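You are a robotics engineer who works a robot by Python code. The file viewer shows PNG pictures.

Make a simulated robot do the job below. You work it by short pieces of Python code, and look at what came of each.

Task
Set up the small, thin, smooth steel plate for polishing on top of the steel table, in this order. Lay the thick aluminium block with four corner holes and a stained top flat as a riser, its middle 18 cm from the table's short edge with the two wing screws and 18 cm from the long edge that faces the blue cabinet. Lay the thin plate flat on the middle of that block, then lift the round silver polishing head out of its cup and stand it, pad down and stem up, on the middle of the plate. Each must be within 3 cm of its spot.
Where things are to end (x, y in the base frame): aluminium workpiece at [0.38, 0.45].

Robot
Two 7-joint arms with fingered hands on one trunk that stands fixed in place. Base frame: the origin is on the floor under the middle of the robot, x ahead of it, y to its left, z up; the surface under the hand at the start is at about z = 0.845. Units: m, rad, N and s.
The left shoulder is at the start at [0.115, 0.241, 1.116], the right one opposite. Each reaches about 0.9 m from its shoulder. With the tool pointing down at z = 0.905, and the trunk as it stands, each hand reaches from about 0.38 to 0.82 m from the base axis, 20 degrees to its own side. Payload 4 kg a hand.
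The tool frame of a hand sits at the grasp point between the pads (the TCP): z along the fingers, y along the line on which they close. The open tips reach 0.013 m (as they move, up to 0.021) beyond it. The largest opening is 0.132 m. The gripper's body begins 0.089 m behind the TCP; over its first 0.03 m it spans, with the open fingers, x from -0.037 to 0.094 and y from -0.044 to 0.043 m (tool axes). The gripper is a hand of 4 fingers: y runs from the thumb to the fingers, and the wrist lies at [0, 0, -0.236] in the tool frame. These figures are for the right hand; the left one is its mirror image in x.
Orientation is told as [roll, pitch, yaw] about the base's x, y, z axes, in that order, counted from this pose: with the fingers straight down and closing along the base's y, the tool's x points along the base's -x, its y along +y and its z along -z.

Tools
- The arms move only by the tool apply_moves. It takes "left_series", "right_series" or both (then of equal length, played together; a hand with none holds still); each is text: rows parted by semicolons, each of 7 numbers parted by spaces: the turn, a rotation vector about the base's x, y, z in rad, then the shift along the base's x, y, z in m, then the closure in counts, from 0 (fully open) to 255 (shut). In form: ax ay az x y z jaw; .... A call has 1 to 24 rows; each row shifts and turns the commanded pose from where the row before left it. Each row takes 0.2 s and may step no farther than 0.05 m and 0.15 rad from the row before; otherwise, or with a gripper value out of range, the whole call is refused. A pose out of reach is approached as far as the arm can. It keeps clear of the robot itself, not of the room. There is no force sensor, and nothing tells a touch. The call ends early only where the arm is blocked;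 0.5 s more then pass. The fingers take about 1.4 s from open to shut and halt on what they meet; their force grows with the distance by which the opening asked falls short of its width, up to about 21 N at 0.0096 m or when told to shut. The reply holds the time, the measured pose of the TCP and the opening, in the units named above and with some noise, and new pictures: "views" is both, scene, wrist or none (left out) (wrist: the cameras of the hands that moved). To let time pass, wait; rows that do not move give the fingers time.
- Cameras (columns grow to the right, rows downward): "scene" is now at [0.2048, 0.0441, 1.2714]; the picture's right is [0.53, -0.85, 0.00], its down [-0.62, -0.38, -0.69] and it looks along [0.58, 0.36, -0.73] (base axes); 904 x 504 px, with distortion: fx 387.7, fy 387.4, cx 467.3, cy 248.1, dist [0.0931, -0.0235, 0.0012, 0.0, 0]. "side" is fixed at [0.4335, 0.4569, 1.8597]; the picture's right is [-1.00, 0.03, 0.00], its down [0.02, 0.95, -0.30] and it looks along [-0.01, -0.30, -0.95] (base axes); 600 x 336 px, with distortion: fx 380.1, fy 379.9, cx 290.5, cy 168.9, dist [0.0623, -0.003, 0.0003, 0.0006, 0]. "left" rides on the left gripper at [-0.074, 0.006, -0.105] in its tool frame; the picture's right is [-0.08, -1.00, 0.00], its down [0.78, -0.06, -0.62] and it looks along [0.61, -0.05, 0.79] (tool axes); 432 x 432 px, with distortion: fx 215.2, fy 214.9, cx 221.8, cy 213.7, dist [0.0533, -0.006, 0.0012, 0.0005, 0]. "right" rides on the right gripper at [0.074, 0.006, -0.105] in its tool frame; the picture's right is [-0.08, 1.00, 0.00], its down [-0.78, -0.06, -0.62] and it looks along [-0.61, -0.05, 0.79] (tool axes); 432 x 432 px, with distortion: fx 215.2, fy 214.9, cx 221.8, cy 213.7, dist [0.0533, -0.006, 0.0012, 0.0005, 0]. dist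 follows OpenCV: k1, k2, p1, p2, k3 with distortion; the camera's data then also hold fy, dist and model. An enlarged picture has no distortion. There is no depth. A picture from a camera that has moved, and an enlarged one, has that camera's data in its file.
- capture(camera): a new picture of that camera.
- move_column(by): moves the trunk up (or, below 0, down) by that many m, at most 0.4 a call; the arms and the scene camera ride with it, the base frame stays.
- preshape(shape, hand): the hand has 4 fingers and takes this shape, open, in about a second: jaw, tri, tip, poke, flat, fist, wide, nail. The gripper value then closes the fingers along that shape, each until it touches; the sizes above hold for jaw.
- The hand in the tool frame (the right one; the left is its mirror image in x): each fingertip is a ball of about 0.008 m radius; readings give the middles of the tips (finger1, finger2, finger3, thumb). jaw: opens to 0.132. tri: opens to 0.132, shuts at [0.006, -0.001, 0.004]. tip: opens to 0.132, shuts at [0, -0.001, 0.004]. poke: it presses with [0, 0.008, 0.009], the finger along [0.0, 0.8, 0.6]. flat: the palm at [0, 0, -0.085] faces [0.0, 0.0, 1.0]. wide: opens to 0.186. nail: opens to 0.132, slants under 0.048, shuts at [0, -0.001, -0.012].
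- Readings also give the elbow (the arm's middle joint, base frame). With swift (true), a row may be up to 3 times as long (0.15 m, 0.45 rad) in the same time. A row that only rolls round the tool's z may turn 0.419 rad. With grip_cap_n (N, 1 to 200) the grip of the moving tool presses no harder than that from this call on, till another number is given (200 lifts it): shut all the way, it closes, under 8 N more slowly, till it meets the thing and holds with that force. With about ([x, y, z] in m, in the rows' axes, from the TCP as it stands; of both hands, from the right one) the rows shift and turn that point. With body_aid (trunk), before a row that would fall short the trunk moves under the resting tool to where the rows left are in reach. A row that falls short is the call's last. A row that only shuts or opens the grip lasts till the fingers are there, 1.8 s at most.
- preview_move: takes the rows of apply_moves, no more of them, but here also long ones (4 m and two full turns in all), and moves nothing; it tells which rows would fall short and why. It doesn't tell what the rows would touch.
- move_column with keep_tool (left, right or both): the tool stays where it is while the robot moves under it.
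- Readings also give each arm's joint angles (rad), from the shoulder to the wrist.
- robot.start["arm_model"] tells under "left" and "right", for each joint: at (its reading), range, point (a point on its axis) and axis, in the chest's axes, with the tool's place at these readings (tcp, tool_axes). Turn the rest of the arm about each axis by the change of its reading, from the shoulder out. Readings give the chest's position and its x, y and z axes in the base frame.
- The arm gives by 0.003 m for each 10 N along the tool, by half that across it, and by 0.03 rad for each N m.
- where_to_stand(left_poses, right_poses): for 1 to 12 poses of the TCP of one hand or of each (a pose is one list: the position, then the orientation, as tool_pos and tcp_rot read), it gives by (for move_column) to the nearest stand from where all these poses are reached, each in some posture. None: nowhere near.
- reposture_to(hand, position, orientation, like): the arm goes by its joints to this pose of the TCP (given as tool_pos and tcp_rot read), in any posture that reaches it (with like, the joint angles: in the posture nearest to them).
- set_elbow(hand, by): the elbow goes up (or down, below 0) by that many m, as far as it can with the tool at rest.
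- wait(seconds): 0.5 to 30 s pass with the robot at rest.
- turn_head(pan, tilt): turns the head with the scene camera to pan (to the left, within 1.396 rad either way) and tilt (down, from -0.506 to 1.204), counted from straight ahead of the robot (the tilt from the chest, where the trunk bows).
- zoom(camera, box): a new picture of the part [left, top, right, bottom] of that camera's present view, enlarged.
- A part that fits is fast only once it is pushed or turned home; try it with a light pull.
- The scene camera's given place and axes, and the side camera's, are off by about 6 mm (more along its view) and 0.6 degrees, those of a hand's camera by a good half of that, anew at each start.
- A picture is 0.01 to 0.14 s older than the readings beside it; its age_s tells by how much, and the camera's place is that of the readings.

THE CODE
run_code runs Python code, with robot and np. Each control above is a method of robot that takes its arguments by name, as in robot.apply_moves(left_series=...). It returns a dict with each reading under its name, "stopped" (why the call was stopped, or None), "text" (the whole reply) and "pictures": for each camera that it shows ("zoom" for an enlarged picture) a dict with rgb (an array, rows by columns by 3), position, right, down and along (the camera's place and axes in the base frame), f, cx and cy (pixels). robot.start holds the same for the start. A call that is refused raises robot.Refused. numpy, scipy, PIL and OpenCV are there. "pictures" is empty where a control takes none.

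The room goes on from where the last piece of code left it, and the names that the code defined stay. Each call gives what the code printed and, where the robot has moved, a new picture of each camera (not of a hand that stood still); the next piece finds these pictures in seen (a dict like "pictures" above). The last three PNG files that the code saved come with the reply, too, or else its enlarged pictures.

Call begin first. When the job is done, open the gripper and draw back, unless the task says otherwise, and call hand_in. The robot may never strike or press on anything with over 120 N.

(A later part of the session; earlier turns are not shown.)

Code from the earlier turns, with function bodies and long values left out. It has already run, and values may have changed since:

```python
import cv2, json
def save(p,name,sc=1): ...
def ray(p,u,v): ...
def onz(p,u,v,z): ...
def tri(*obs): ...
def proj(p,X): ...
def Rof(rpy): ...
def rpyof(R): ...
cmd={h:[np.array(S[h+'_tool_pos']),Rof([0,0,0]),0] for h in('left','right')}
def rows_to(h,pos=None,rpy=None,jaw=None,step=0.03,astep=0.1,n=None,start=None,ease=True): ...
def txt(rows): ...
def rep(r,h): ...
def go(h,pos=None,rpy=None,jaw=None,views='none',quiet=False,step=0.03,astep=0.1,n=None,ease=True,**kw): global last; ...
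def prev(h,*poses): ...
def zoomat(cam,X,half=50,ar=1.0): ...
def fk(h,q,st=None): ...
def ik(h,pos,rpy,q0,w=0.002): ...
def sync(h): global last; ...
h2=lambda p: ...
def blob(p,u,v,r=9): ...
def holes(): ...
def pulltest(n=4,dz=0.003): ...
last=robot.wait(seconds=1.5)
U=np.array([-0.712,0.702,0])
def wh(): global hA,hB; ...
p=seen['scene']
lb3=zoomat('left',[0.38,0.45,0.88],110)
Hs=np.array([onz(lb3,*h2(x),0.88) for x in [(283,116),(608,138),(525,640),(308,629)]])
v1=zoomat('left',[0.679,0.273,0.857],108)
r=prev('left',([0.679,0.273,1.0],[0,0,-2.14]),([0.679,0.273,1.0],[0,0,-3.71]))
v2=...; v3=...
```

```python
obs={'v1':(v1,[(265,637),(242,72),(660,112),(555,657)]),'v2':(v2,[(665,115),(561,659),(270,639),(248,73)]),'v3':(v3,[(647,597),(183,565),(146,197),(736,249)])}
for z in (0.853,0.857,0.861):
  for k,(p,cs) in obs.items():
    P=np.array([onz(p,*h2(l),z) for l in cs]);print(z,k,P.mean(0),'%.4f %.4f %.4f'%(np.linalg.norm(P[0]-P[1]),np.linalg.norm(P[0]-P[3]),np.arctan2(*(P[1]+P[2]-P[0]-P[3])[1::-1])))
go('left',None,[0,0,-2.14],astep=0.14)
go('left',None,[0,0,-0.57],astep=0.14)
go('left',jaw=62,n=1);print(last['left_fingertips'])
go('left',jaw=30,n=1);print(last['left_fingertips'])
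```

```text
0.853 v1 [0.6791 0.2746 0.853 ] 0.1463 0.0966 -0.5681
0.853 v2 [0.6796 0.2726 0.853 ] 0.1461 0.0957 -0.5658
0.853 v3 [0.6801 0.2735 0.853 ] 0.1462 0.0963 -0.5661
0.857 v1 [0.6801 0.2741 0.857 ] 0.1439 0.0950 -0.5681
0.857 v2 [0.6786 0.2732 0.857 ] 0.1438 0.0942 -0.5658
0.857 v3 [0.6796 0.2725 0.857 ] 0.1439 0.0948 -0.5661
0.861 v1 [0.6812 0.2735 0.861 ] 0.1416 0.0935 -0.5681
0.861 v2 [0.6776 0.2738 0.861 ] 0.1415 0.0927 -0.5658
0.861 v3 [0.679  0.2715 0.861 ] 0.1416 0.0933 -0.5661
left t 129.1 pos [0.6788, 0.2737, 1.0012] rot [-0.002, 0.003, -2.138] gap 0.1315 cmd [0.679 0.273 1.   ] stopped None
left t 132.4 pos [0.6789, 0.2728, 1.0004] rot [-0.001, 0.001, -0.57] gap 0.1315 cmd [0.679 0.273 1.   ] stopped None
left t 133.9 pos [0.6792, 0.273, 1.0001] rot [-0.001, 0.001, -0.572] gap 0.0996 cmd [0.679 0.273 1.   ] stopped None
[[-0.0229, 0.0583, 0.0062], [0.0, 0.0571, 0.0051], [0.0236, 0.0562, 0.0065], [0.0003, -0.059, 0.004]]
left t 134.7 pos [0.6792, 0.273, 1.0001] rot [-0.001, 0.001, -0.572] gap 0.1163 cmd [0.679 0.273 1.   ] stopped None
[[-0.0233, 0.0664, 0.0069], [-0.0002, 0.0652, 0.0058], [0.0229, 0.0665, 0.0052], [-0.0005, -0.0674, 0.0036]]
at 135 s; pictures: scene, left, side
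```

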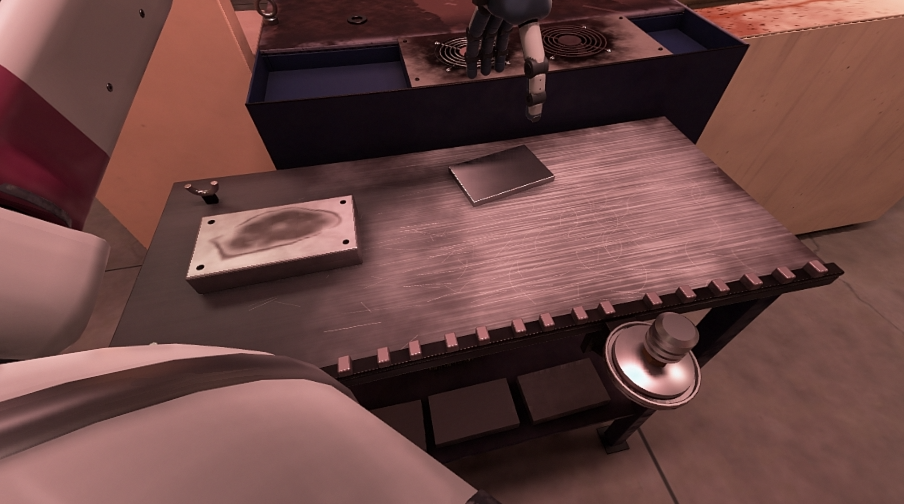

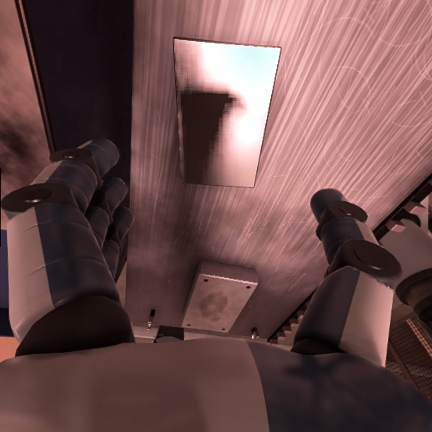

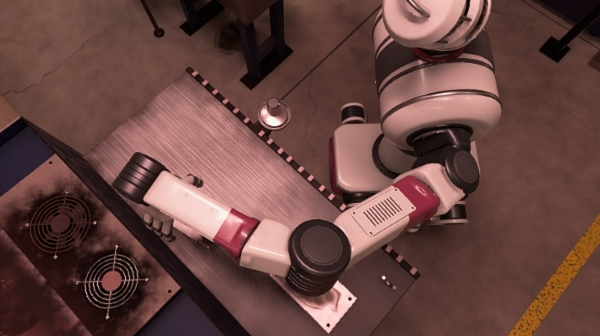

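```python
PP=np.array([0.6794,0.2736]);PO=[0.018,0,-0.567]
go('left',[*PP,0.90],PO,step=0.02)
sync('left')
go('left',[*PP,0.868],PO,step=0.008)
last=robot.wait(seconds=0.5);rep(last,'left')
z=zoomat('scene',[*PP,0.865],45,1.6)
for k in range(5):
    go('left',cmd['left'][0]-[0,0,0.0025],n=1,quiet=True);r=robot.wait(seconds=0.5);rep(r,'left');print('   ',[t[2] for t in r['left_fingertips']])
z=zoomat('scene',[*PP,0.865],45,1.6)
```

```text
left t 136.7 pos [0.6803, 0.273, 0.8996] rot [0.01, -0.004, -0.573] gap 0.1171 cmd [0.6794 0.2736 0.9   ] stopped None
left t 138.7 pos [0.6791, 0.2743, 0.87] rot [0.025, 0.002, -0.562] gap 0.1171 cmd [0.6794 0.2736 0.868 ] stopped None
left t 139.2 pos [0.679, 0.2742, 0.8702] rot [0.025, 0.002, -0.562] gap 0.1171 cmd [0.6794 0.2736 0.868 ] stopped None
left t 140.4 pos [0.6793, 0.2735, 0.8662] rot [0.025, 0.002, -0.562] gap 0.1171 cmd [0.6794 0.2736 0.8655] stopped None
    [0.0069, 0.0058, 0.0052, 0.0036]
left t 141.3 pos [0.6793, 0.2738, 0.8644] rot [0.025, 0.002, -0.562] gap 0.1171 cmd [0.6794 0.2736 0.863 ] stopped None
    [0.0069, 0.0058, 0.0052, 0.0036]
left t 142.3 pos [0.6798, 0.2745, 0.8609] rot [0.025, 0.002, -0.562] gap 0.1171 cmd [0.6794 0.2736 0.8605] stopped None
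    [0.0069, 0.0058, 0.0052, 0.0036]
left t 143.4 pos [0.6801, 0.2757, 0.8587] rot [0.023, 0.002, -0.562] gap 0.1164 cmd [0.6794 0.2736 0.858 ] stopped None
    [0.0069, 0.0058, 0.0052, 0.0027]
left t 144.4 pos [0.6803, 0.2754, 0.8572] rot [0.016, 0.001, -0.564] gap 0.1173 cmd [0.6794 0.2736 0.8555] stopped None
    [0.0069, 0.0058, 0.0052, 0.0041]
at 144 s; pictures: scene, left, side, 207_zoom.png, 219_zoom.png
```

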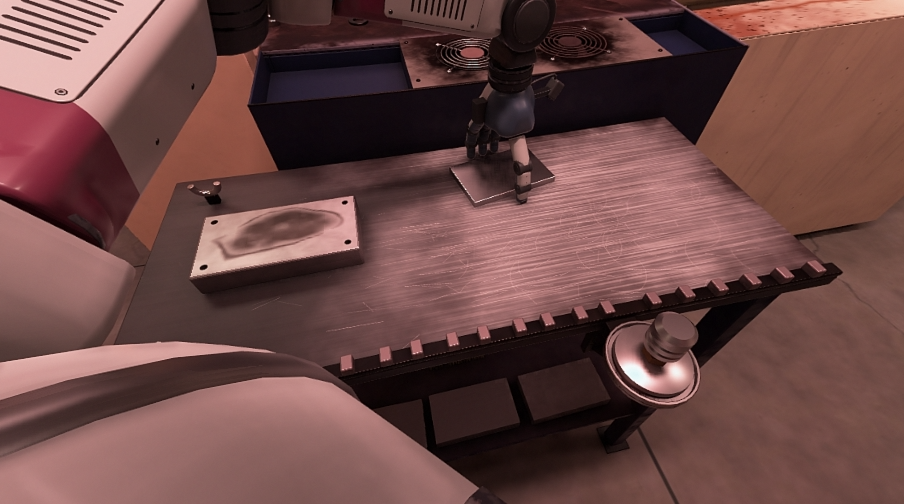

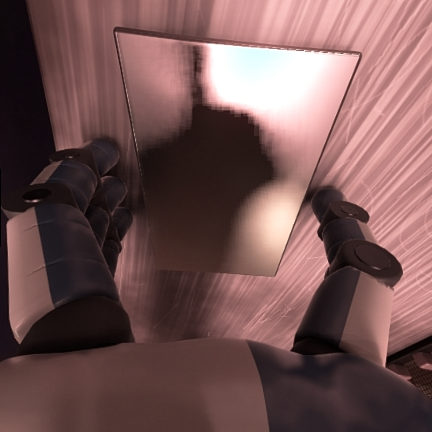

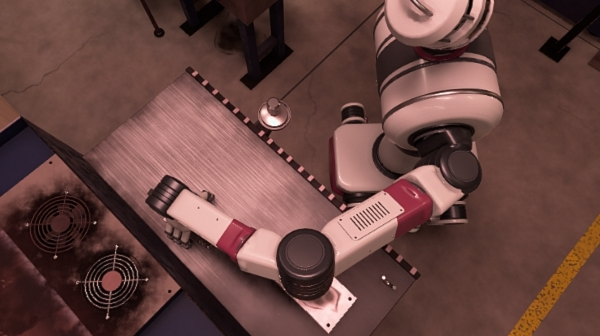

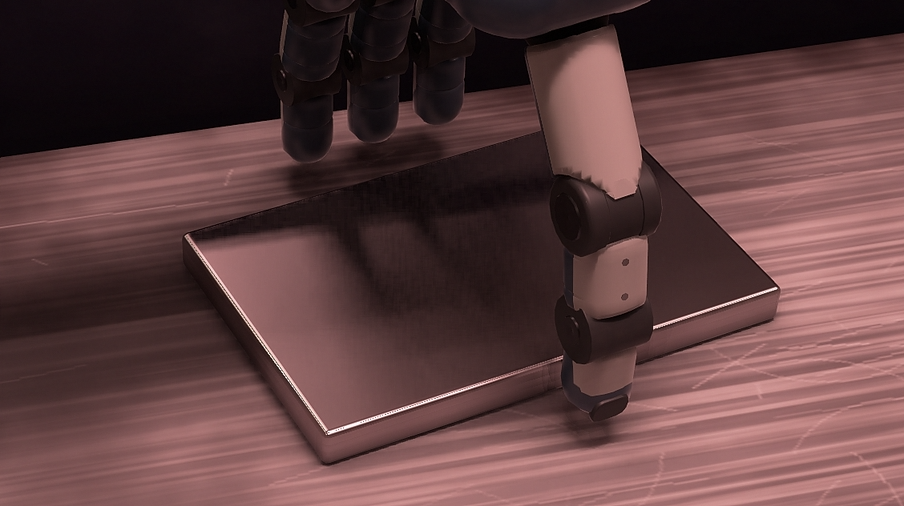

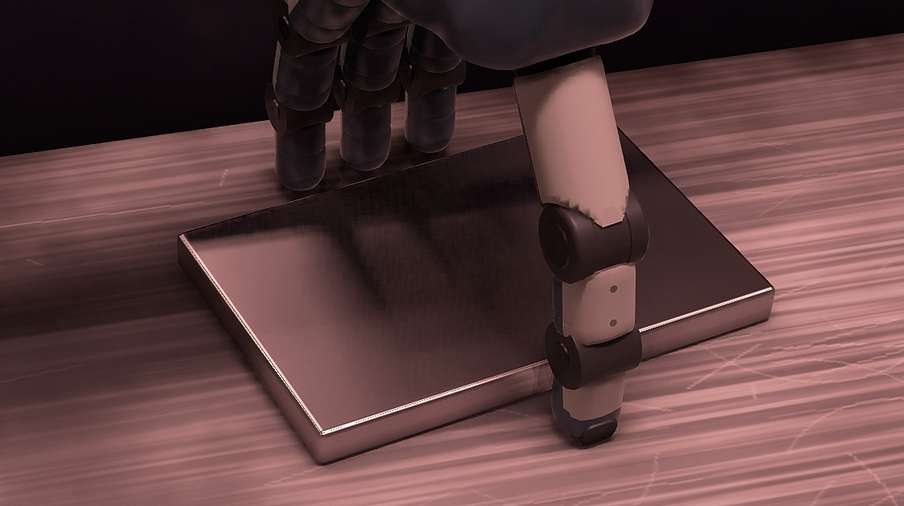

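```python
go('left',jaw=255,n=1);last=robot.wait(seconds=1.0);rep(last,'left');print(last['left_fingertips'])
w0=robot.capture(camera='left')['pictures']['left']
z=zoomat('scene',[*PP,0.865],45,1.6)
def corner(p,u,v,ref,r=10,s=8):
    T=cv2.resize(ref['rgb'][v-r:v+r+1,u-r:u+r+1].mean(2).astype(np.float32),None,fx=4,fy=4,interpolation=cv2.INTER_CUBIC)
    I=cv2.resize(p['rgb'][v-r-s:v+r+s+1,u-r-s:u+r+s+1].mean(2).astype(np.float32),None,fx=4,fy=4,interpolation=cv2.INTER_CUBIC)
    m=cv2.matchTemplate(I,T,cv2.TM_CCOEFF_NORMED);_,q,_,l=cv2.minMaxLoc(m)
    return (l[0]/4-s,l[1]/4-s,round(q,2))
CN=[(115,29),(361,53),(275,275)]
for k in range(5):
    go('left',cmd['left'][0]+[0,0,0.0025],n=1,quiet=True);r=robot.wait(seconds=0.5);rep(r,'left')
    p=robot.capture(camera='left')['pictures']['left'];cs=[corner(p,*c_,w0) for c_ in CN];print('   ',cs)
    if r['left_finger_gap']<0.09: break
z=zoomat('scene',[*PP,0.865],45,1.6)
```

```text
left t 146.3 pos [0.6796, 0.2735, 0.8589] rot [0.015, 0.001, -0.564] gap 0.0951 cmd [0.6794 0.2736 0.8555] stopped None
left t 147.3 pos [0.6797, 0.2737, 0.8587] rot [0.015, 0.001, -0.564] gap 0.0917 cmd [0.6794 0.2736 0.8555] stopped None
[[-0.0235, 0.0533, 0.0049], [-0.0001, 0.0538, 0.0051], [0.0224, 0.0538, 0.0052], [-0.0002, -0.0572, 0.0026]]
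left t 148.2 pos [0.6796, 0.2739, 0.8589] rot [0.016, 0.001, -0.564] gap 0.0919 cmd [0.6794 0.2736 0.858 ] stopped None
    [(0.25, -0.5, 0.97), (0.25, -0.5, 0.98), (0.0, 0.0, 1.0)]
left t 149.1 pos [0.6797, 0.2738, 0.8591] rot [0.018, 0.002, -0.564] gap 0.0919 cmd [0.6794 0.2736 0.8605] stopped None
    [(0.75, 0.0, 0.97), (0.0, -0.25, 0.99), (0.0, -0.5, 0.99)]
left t 150.2 pos [0.6797, 0.2744, 0.8604] rot [0.023, 0.001, -0.564] gap 0.0916 cmd [0.6794 0.2736 0.863 ] stopped None
    [(0.75, 0.0, 0.97), (-1.0, 0.0, 0.93), (-0.25, -1.0, 0.96)]
left t 151.2 pos [0.6801, 0.2743, 0.8616] rot [0.024, 0.001, -0.564] gap 0.0915 cmd [0.6794 0.2736 0.8655] stopped None
    [(1.0, 0.0, 0.98), (-1.5, -0.25, 0.96), (-0.25, -1.0, 0.97)]
left t 152.3 pos [0.6803, 0.275, 0.8642] rot [0.024, 0.003, -0.564] gap 0.0915 cmd [0.6794 0.2736 0.868 ] stopped None
    [(1.0, 0.0, 0.95), (-1.75, -0.25, 0.95), (-0.25, -1.0, 0.87)]
at 152 s; pictures: scene, left, side, 225_zoom.png, 242_zoom.png
```

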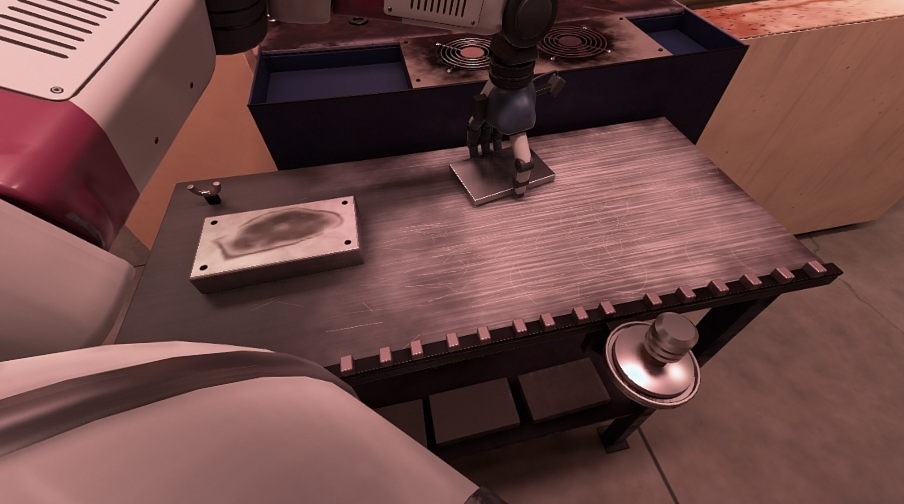

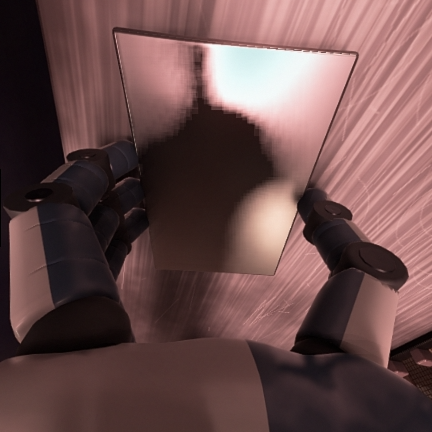

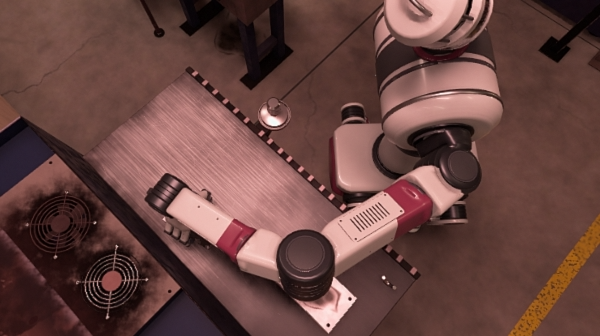

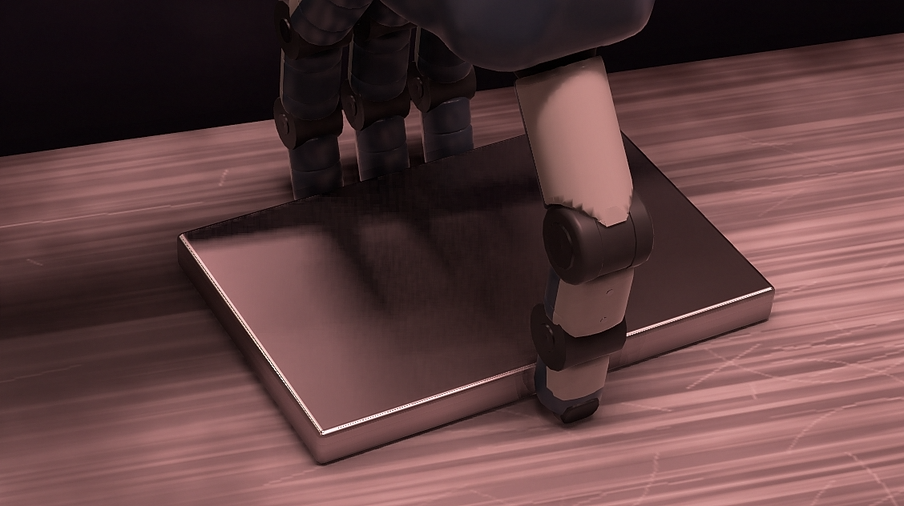

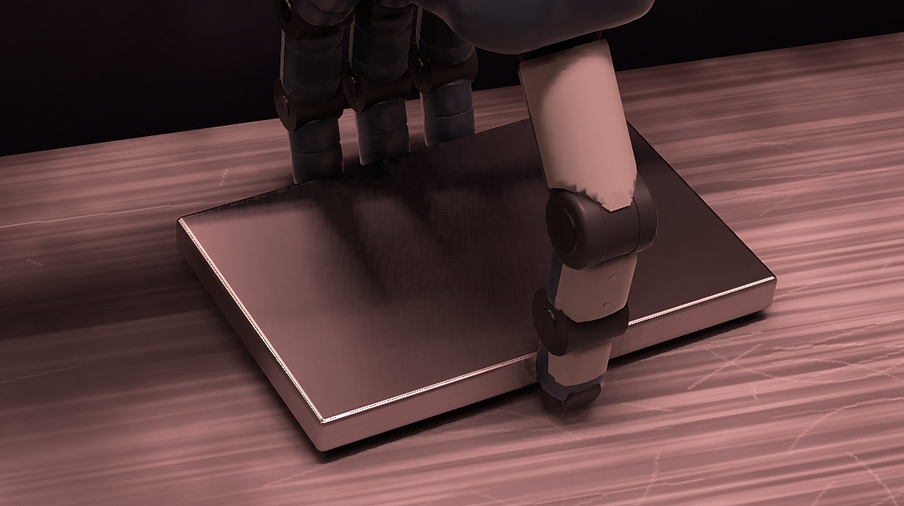

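```python
def chk():
    p=robot.capture(camera='left')['pictures']['left'];cs=[corner(p,*c_,w0) for c_ in CN];print('   ',cs);return cs
r=robot.wait(seconds=4);rep(r,'left');chk()
print(r['left_joint angles'])
prev('left',([0.53,0.31,0.874],[0.018,0,-0.77]),([0.53,0.31,0.915],[0.018,0,-0.77]),([0.38,0.451,0.915],[0.018,0,-0.77]),([0.38,0.451,0.895],[0.018,0,-0.77]))
```

```text
left t 156.3 pos [0.6803, 0.275, 0.8639] rot [0.024, 0.003, -0.564] gap 0.0915 cmd [0.6794 0.2736 0.868 ] stopped None
    [(1.0, 0.0, 0.96), (-1.75, -0.25, 0.96), (-0.25, -1.0, 0.87)]
[2.066, 0.618, 1.093, 1.3, -1.309, -1.312, 1.611]
every row is in reach
left fingertips at the last pose, as now bent (base frame): [[0.434, 0.475, 0.892], [0.417, 0.491, 0.893], [0.4, 0.507, 0.893], [0.339, 0.41, 0.892]]
at 156 s; pictures: scene, side
```

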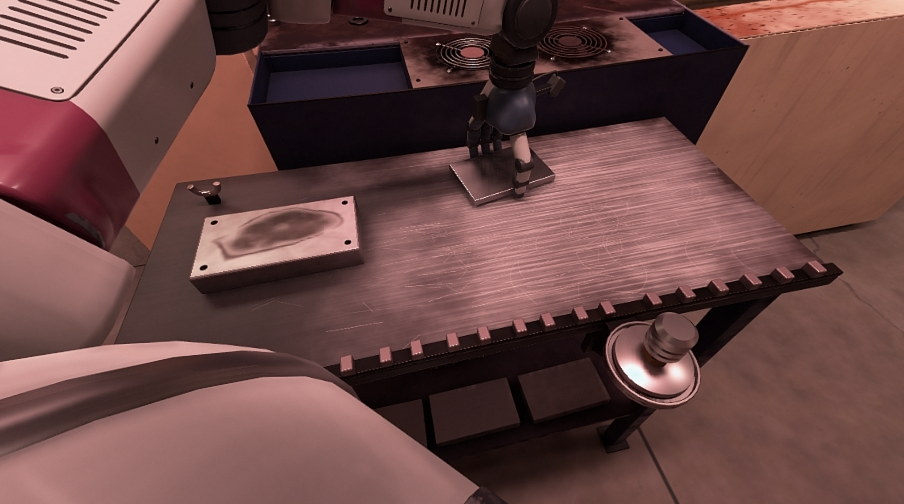

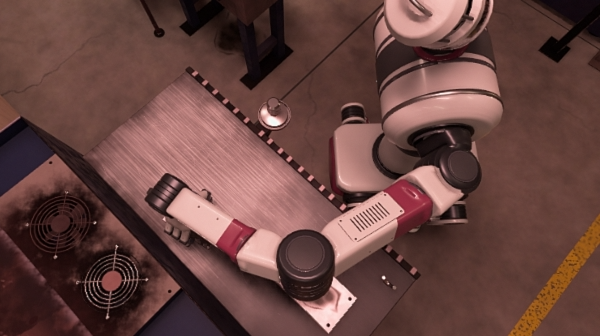

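```python
def smooth(h,pos,rpy=None,n=24):
    global last
    rows,end=rows_to(h,pos,rpy,n=1)
    w=np.sin(np.pi*(np.arange(n)+0.5)/n);w/=w.sum()
    R_=[[x*k for x in rows[0][:6]]+[rows[0][6]] for k in w]
    s='; '.join(' '.join('%.6f'%x for x in r[:6])+' %d'%r[6] for r in R_)
    last=robot.apply_moves(**{h+'_series':s});cmd[h]=end;rep(last,h)
    if last['stopped'] or 'short' in last['text']: print(last['text'])
    return last
smooth('left',[0.6794,0.2736,0.875],n=5);chk()
smooth('left',[0.60,0.293,0.875],[0.018,0,-0.66],n=18);chk()
if last['left_finger_gap']>0.088:
    smooth('left',[0.518,0.315,0.875],[0.018,0,-0.765],n=18);chk()
print(last['left_joint angles'],last['left_elbow'])
z=zoomat('scene',[0.47,0.36,0.865],75,1.7)
```

```text
left t 158.3 pos [0.6792, 0.2741, 0.8766] rot [0.024, 0.003, -0.564] gap 0.0915 cmd [0.6794 0.2736 0.875 ] stopped None
    [(1.0, 0.0, 0.94), (-1.75, -0.25, 0.9), (-0.25, -0.75, 0.58)]
left t 162.2 pos [0.5986, 0.295, 0.8761] rot [0.027, 0.005, -0.656] gap 0.0924 cmd [0.6   0.293 0.875] stopped None
    [(1.75, 0.5, 0.87), (-2.25, -0.25, 0.9), (0.0, -1.0, 0.66)]
left t 166.0 pos [0.5167, 0.3145, 0.8766] rot [0.023, 0.01, -0.763] gap 0.0928 cmd [0.518 0.315 0.875] stopped None
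    [(2.25, 0.5, 0.9), (-2.5, 0.0, 0.9), (8.0, 8.0, 0.35)]
[2.257, 1.059, 1.018, 2.014, -1.475, -1.344, 1.695] [0.2902, 0.5272, 1.1873]
at 166 s; pictures: scene, left, side, 255_zoom.png
```

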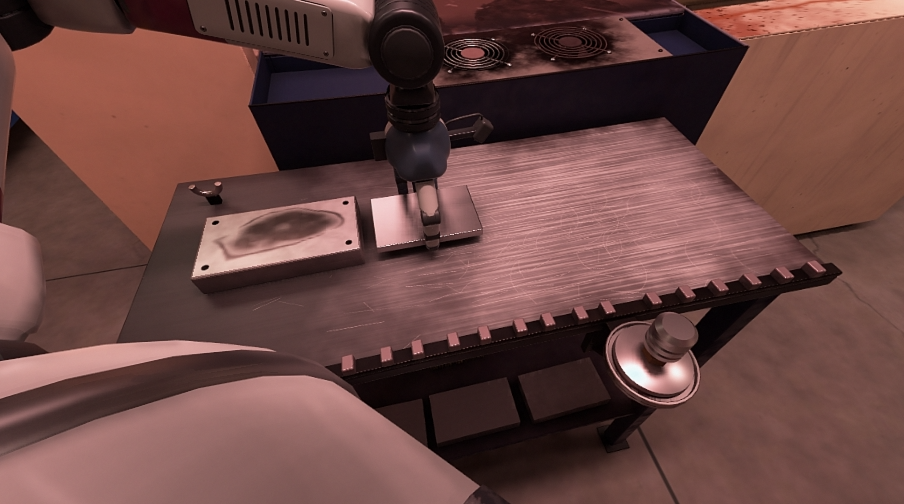

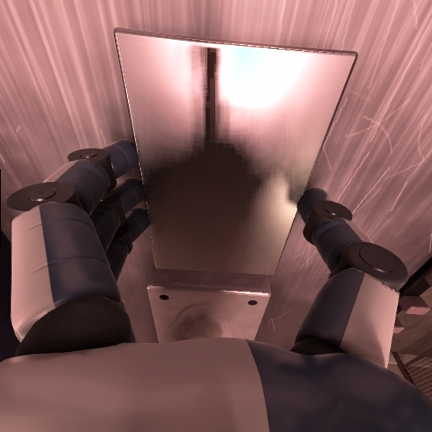

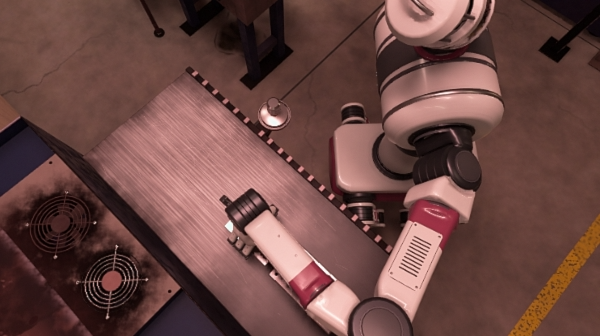

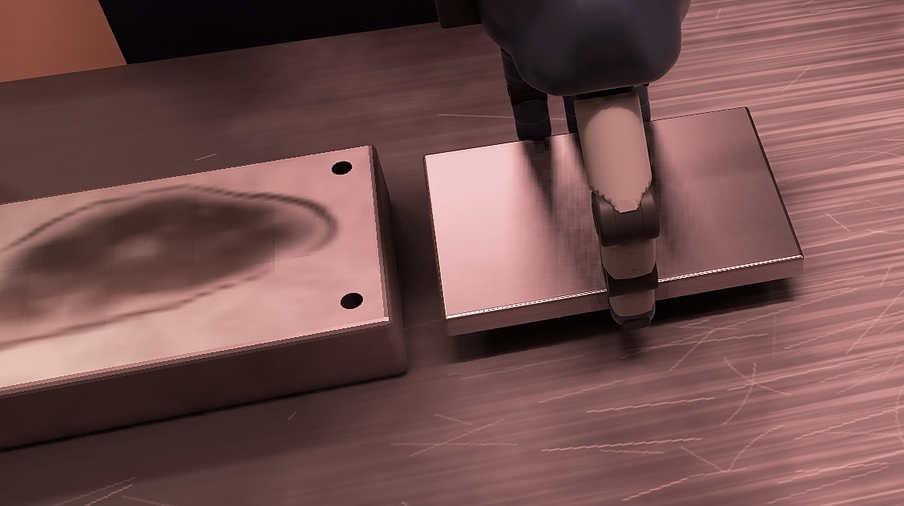

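```python
smooth('left',[0.513,0.320,0.8585],[0.014,-0.006,-0.765],n=12)
go('left',jaw=45,n=1)
r=robot.wait(seconds=0.5);rep(r,'left');print(r['left_fingertips'])
v4=zoomat('left',[0.513,0.32,0.857],170);save(v4,'v4.png',2)
```

```text
left t 168.6 pos [0.5115, 0.3212, 0.8611] rot [0.022, 0.0, -0.763] gap 0.0928 cmd [0.513  0.32   0.8585] stopped None
left t 170.4 pos [0.5115, 0.3213, 0.8612] rot [0.022, 0.0, -0.763] gap 0.1087 cmd [0.513  0.32   0.8585] stopped None
left t 170.9 pos [0.5114, 0.3212, 0.8612] rot [0.022, 0.0, -0.763] gap 0.1086 cmd [0.513  0.32   0.8585] stopped None
[[-0.0231, 0.0619, 0.0052], [0.0003, 0.0623, 0.0062], [0.0238, 0.0618, 0.0062], [0.0002, -0.0648, 0.0044]]
at 171 s; pictures: scene, left, side, v4.png
```

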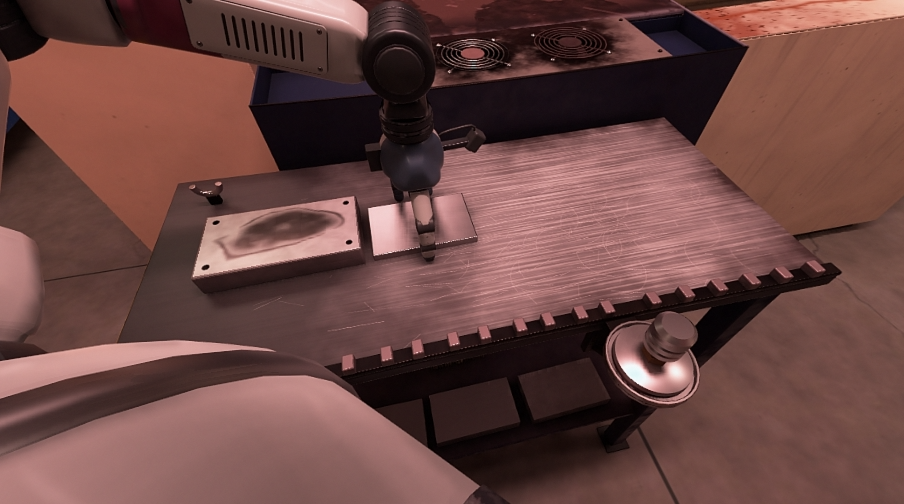

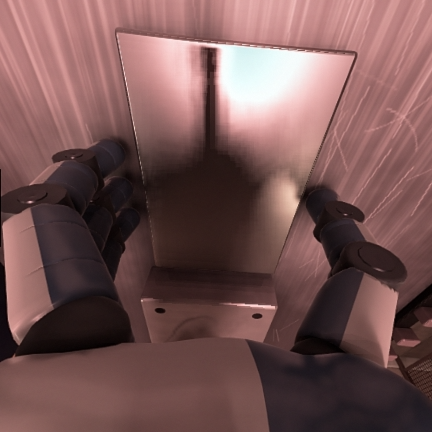

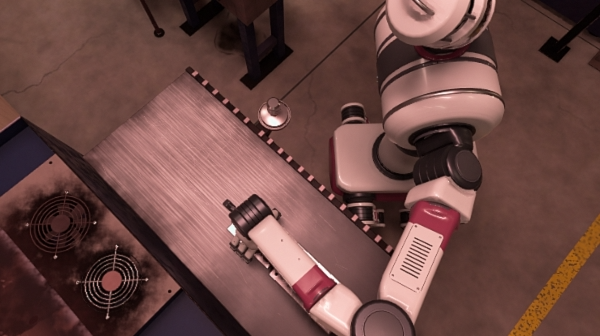

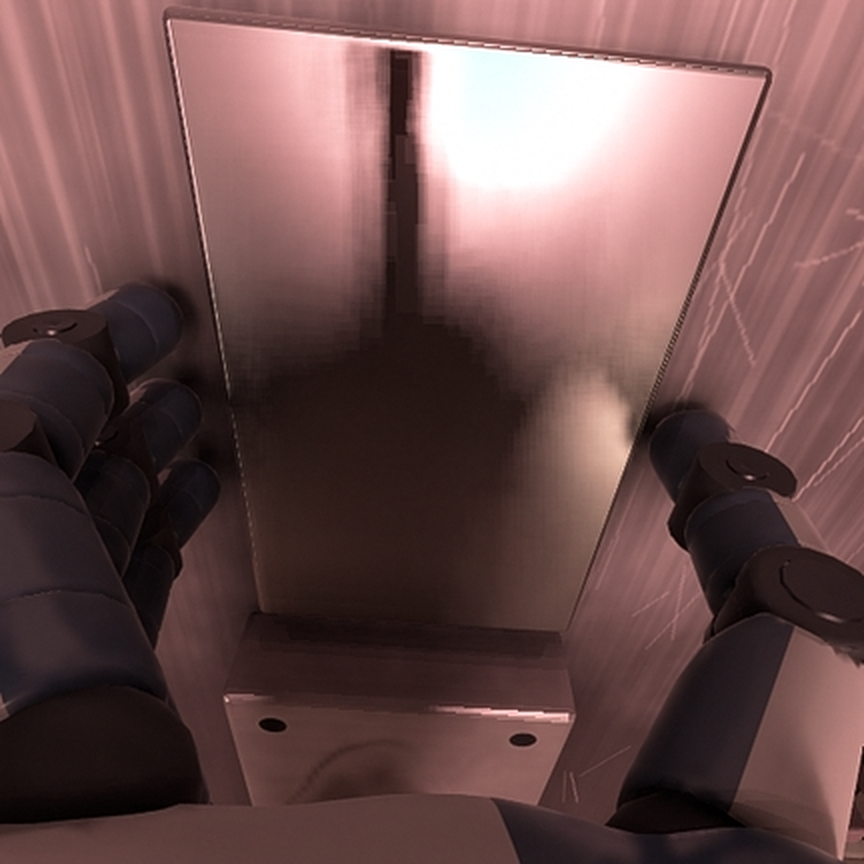

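```python
P=np.array([onz(v4,*h2(l),0.855) for l in [(260,611),(169,17),(767,77),(565,632)]]);print(P,P.mean(0))
print('gap',(np.array([0.3802,0.451,0])-(P[0]+P[3])/2)@U-0.096)
for k in range(3):
    go('left',cmd['left'][0]-[0,0,0.002],n=1,quiet=True);r=robot.wait(seconds=0.5);rep(r,'left');print('   ',[t[2] for t in r['left_fingertips']])
go('left',jaw=255,n=1);last=robot.wait(seconds=1.5);rep(last,'left');print(last['left_fingertips'])
w0=robot.capture(camera='left')['pictures']['left'];save(w0,'w0.png',2)
z=zoomat('scene',[0.51,0.32,0.865],45,1.6)
```

```text
[[0.4938 0.4049 0.855 ]
 [0.5962 0.3046 0.855 ]
 [0.5312 0.2368 0.855 ]
 [0.4274 0.336  0.855 ]] [0.5122 0.3206 0.855 ]
gap 0.01779109337685708
left t 171.9 pos [0.5114, 0.3204, 0.8593] rot [0.02, 0.0, -0.763] gap 0.1086 cmd [0.513  0.32   0.8565] stopped None
    [0.0052, 0.0062, 0.0062, 0.0044]
left t 172.8 pos [0.5114, 0.321, 0.8594] rot [0.013, 0.0, -0.762] gap 0.1083 cmd [0.513  0.32   0.8545] stopped None
    [0.0052, 0.0062, 0.0062, 0.003]
left t 173.7 pos [0.5113, 0.3209, 0.8592] rot [0.009, -0.004, -0.764] gap 0.108 cmd [0.513  0.32   0.8525] stopped None
    [0.0052, 0.0046, 0.0062, 0.003]
left t 174.4 pos [0.5114, 0.3198, 0.8573] rot [0.012, -0.002, -0.763] gap 0.0974 cmd [0.513  0.32   0.8525] stopped None
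left t 175.9 pos [0.5112, 0.3209, 0.8583] rot [0.012, -0.002, -0.763] gap 0.0934 cmd [0.513  0.32   0.8525] stopped None
[[-0.0223, 0.0552, 0.007], [-0.0002, 0.0551, 0.0043], [0.0232, 0.0548, 0.0052], [-0.0003, -0.0573, 0.0034]]
at 176 s; pictures: scene, left, side, w0.png
```

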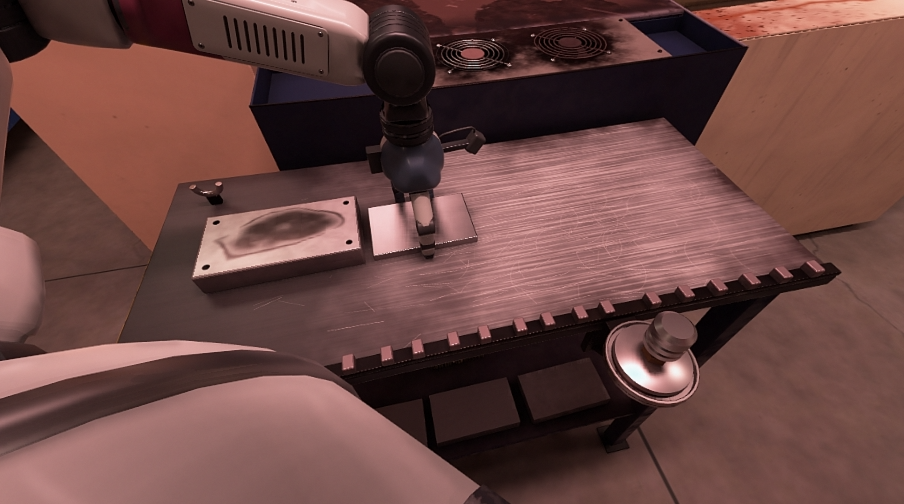

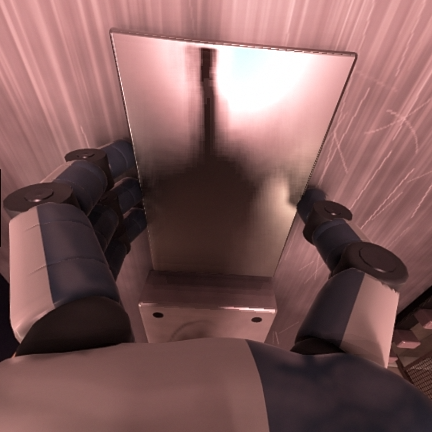

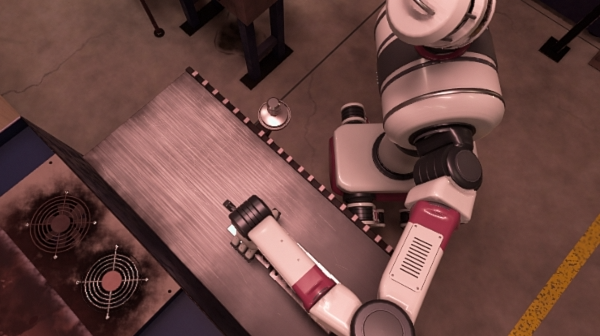

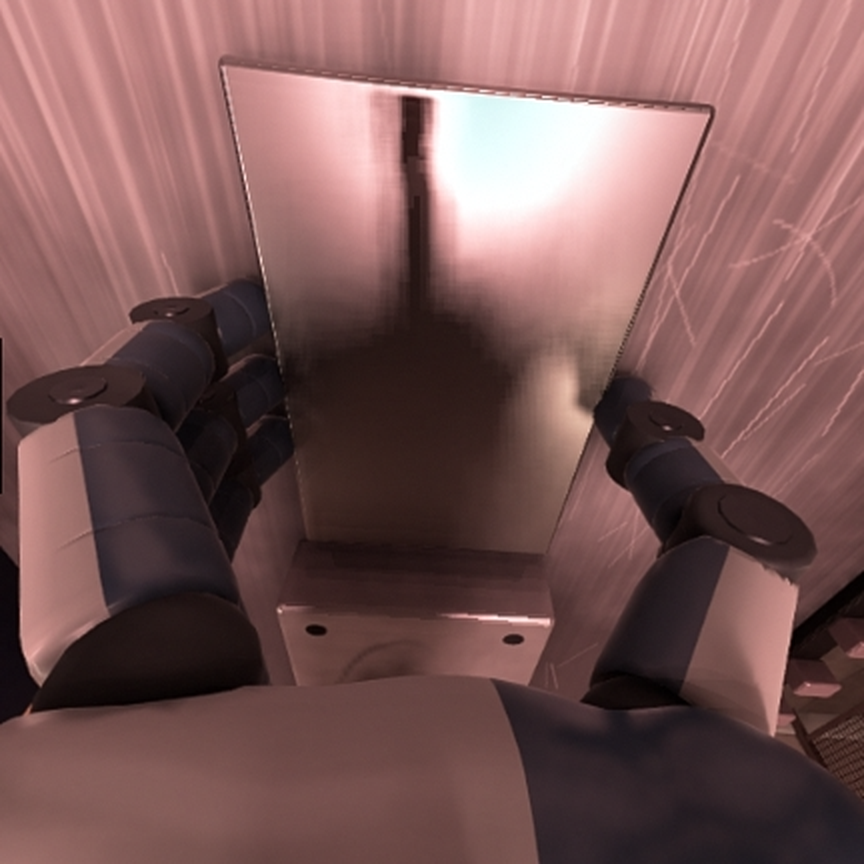

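```python
CN=[(111,31),(356,55)]
smooth('left',[0.513,0.32,0.868],n=8);cs=chk()
if last['left_finger_gap']>0.088 and abs(cs[0][0]-cs[1][0])<4:
    smooth('left',[0.513,0.32,0.903],n=14);cs=chk()
z=zoomat('scene',[0.47,0.36,0.885],60,1.7)
```

```text
left t 178.1 pos [0.5143, 0.3205, 0.8731] rot [0.023, -0.001, -0.763] gap 0.0606 cmd [0.513 0.32  0.868] stopped None
    [(5.5, 1.5, 0.47), (-7.0, 1.75, 0.21)]
at 178 s; pictures: scene, left, side, 278_zoom.png
```

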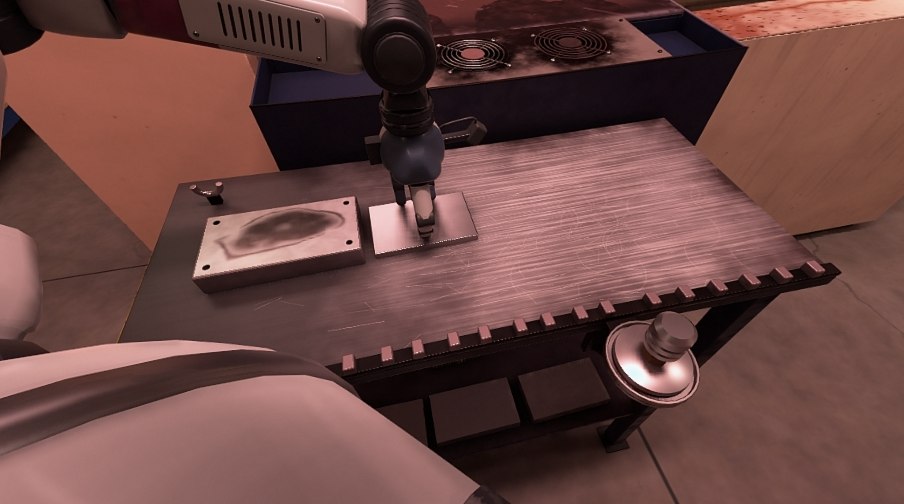

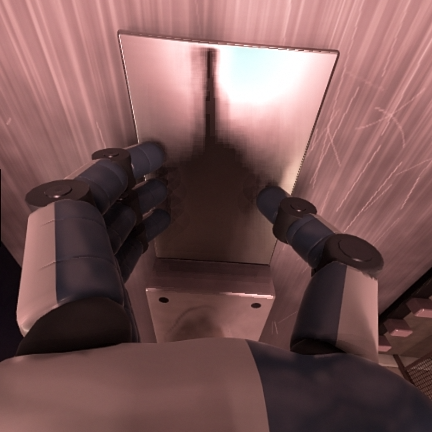

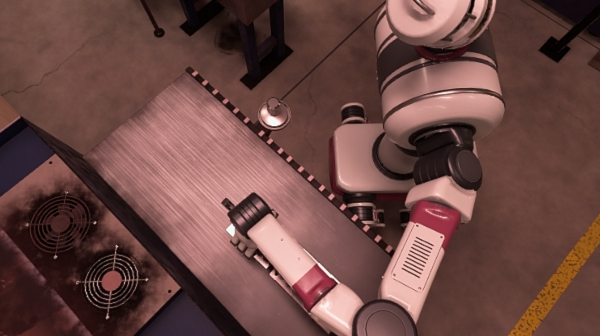

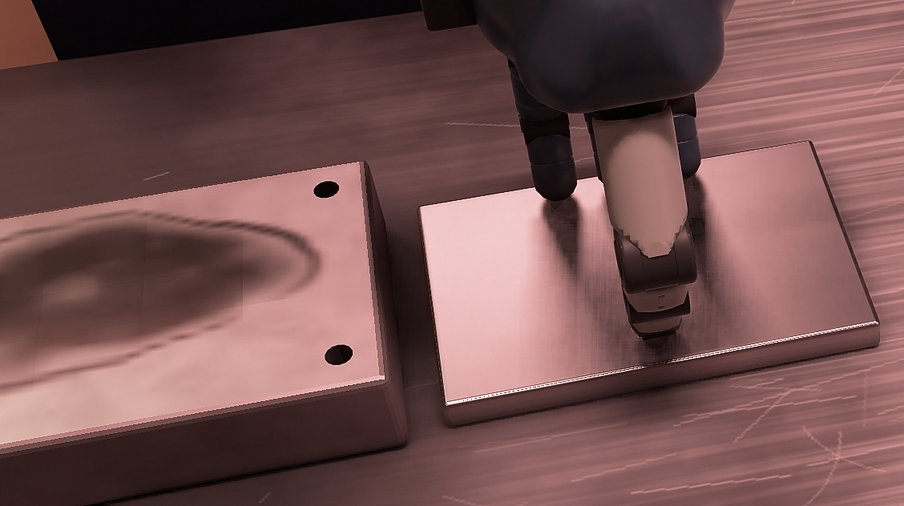

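```python
go('left',cmd['left'][0]+[0,0,0.006],jaw=35,n=1)
last=robot.wait(seconds=0.7);rep(last,'left')
v5=zoomat('left',[0.513,0.32,0.857],160);save(v5,'v5.png',2)
```

```text
left t 181.0 pos [0.5121, 0.322, 0.8752] rot [0.019, -0.001, -0.763] gap 0.0939 cmd [0.513 0.32  0.874] stopped None
left t 181.8 pos [0.5119, 0.3219, 0.8753] rot [0.019, 0.001, -0.763] gap 0.1127 cmd [0.513 0.32  0.874] stopped None
at 182 s; pictures: scene, left, side, v5.png
```

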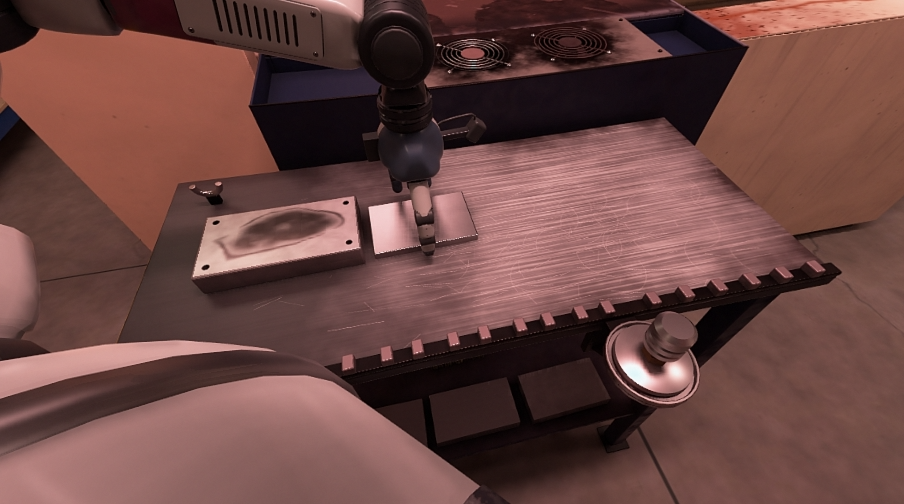

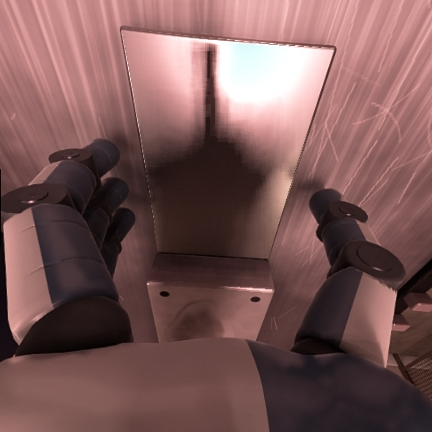

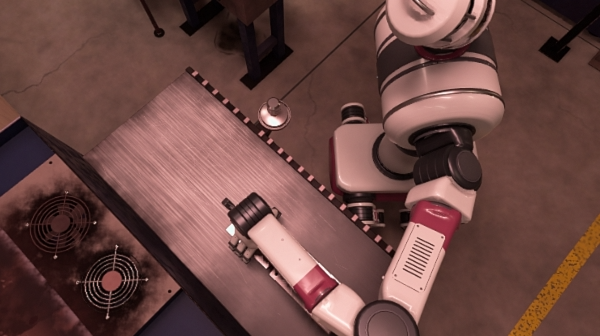

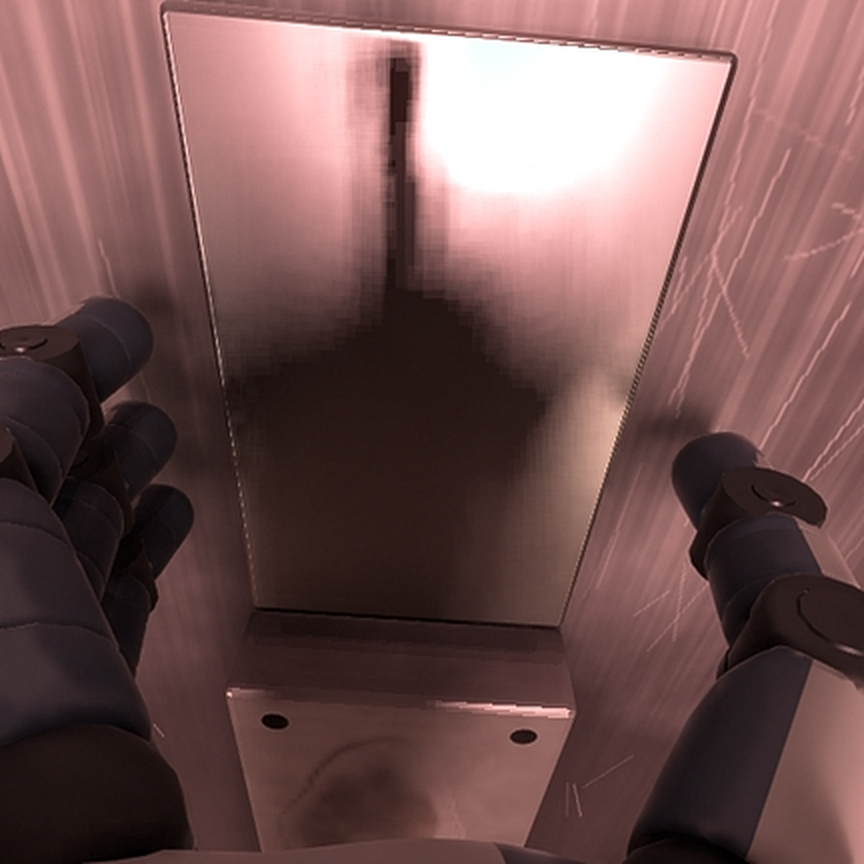

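```python
P=np.array([onz(v5,*h2(l),0.855) for l in [(256,606),(166,11),(731,60),(558,625)]]);print(P.mean(0),np.arctan2(*(P[1]+P[2]-P[0]-P[3])[1::-1]))
PP=P.mean(0)[:2]
d_=np.r_[PP-np.array(last['left_tool_pos'][:2]),-0.011]
smooth('left',cmd['left'][0]+d_,n=6)
for k in range(4):
    if last['left_tool_pos'][2]<0.8596: break
    go('left',cmd['left'][0]-[0,0,0.0018],n=1,quiet=True);last=robot.wait(seconds=0.5);rep(last,'left');print('   ',[t[2] for t in last['left_fingertips']])
```

```text
[0.5163 0.3206 0.855 ] -0.7603207948256814
left t 184.0 pos [0.5179, 0.3184, 0.8651] rot [0.019, 0.001, -0.763] gap 0.1128 cmd [0.5174 0.3187 0.863 ] stopped None
left t 185.2 pos [0.5145, 0.3196, 0.8617] rot [0.019, 0.001, -0.763] gap 0.1128 cmd [0.5174 0.3187 0.8612] stopped None
    [0.0053, 0.0053, 0.0056, 0.0042]
left t 186.6 pos [0.5172, 0.3182, 0.8613] rot [0.019, 0.001, -0.763] gap 0.1128 cmd [0.5174 0.3187 0.8594] stopped None
    [0.0053, 0.0053, 0.0056, 0.0042]
left t 187.8 pos [0.5171, 0.3196, 0.8597] rot [0.019, 0.001, -0.763] gap 0.1128 cmd [0.5174 0.3187 0.8576] stopped None
    [0.0053, 0.0053, 0.0056, 0.0042]
left t 188.9 pos [0.5165, 0.3189, 0.8595] rot [0.016, -0.002, -0.763] gap 0.1129 cmd [0.5174 0.3187 0.8558] stopped None
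    [0.0053, 0.0053, 0.0056, 0.0042]
at 189 s; pictures: scene, left, side
```

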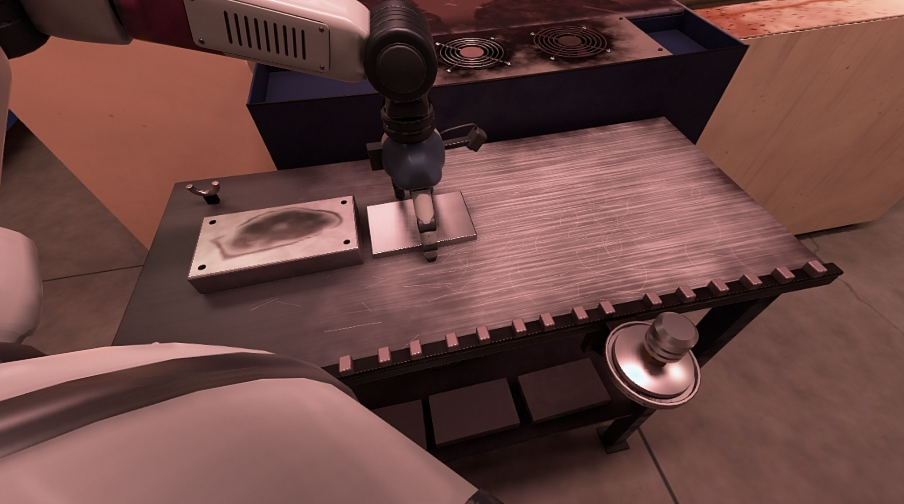

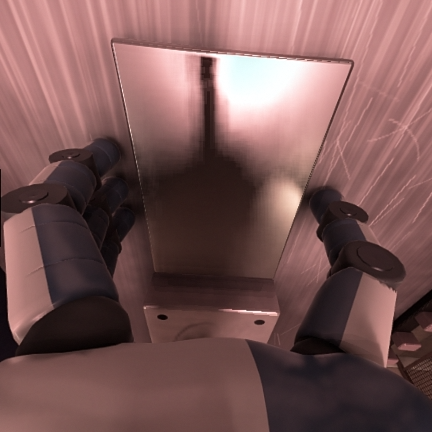

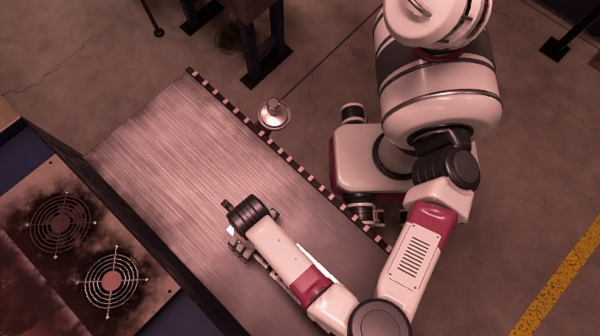

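```python
def rel(p,cs,tcp,z=0.855):
    P=np.array([onz(p,*c_,z) for c_ in cs]);m=P.mean(0)-np.array(tcp)
    a_=P[1]+P[2]-P[0]-P[3];a_/=np.linalg.norm(a_)
    print('along(+ = camera side)',round(m@a_*1e3,1),'across',round(m@np.array([-a_[1],a_[0],0])*1e3,1),'len',round(np.linalg.norm(P[0]-P[1]),4),P.mean(0))
    return m,a_
p=seen['left'];save(p,'now.png',3)
rel(w0,[h2(x) for x in [(304,541),(223,63),(710,111),(546,554)]],[0.5112,0.3209,0.8583])
rel(v4,[h2(l) for l in [(260,611),(169,17),(767,77),(565,632)]],[0.5114,0.3212,0.8612])
rel(v5,[h2(l) for l in [(256,606),(166,11),(731,60),(558,625)]],[0.5119,0.3219,0.8753])
rel(p,[(154,272),(113,40.5),(352,63),(273,278.5)],last['left_tool_pos'])
print(v5['position'],v4['position'],p['position'],v5['along'],v4['along'],p['along'])
```

```text
along(+ = camera side) 2.5 across 1.8 len 0.144 [0.5142 0.3204 0.855 ]
along(+ = camera side) 1.0 across 0.1 len 0.1433 [0.5122 0.3206 0.855 ]
along(+ = camera side) 4.1 across 2.1 len 0.1449 [0.5163 0.3206 0.855 ]
along(+ = camera side) -1.6 across 0.5 len 0.1446 [0.5157 0.3204 0.855 ]
[0.5693 0.2713 0.9814] [0.5673 0.2731 0.9655] [0.5728 0.2709 0.9631] [-0.466   0.4017 -0.7883] [-0.4657  0.4019 -0.7884] [-0.4684  0.3973 -0.7892]
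at 189 s; pictures: now.png
```

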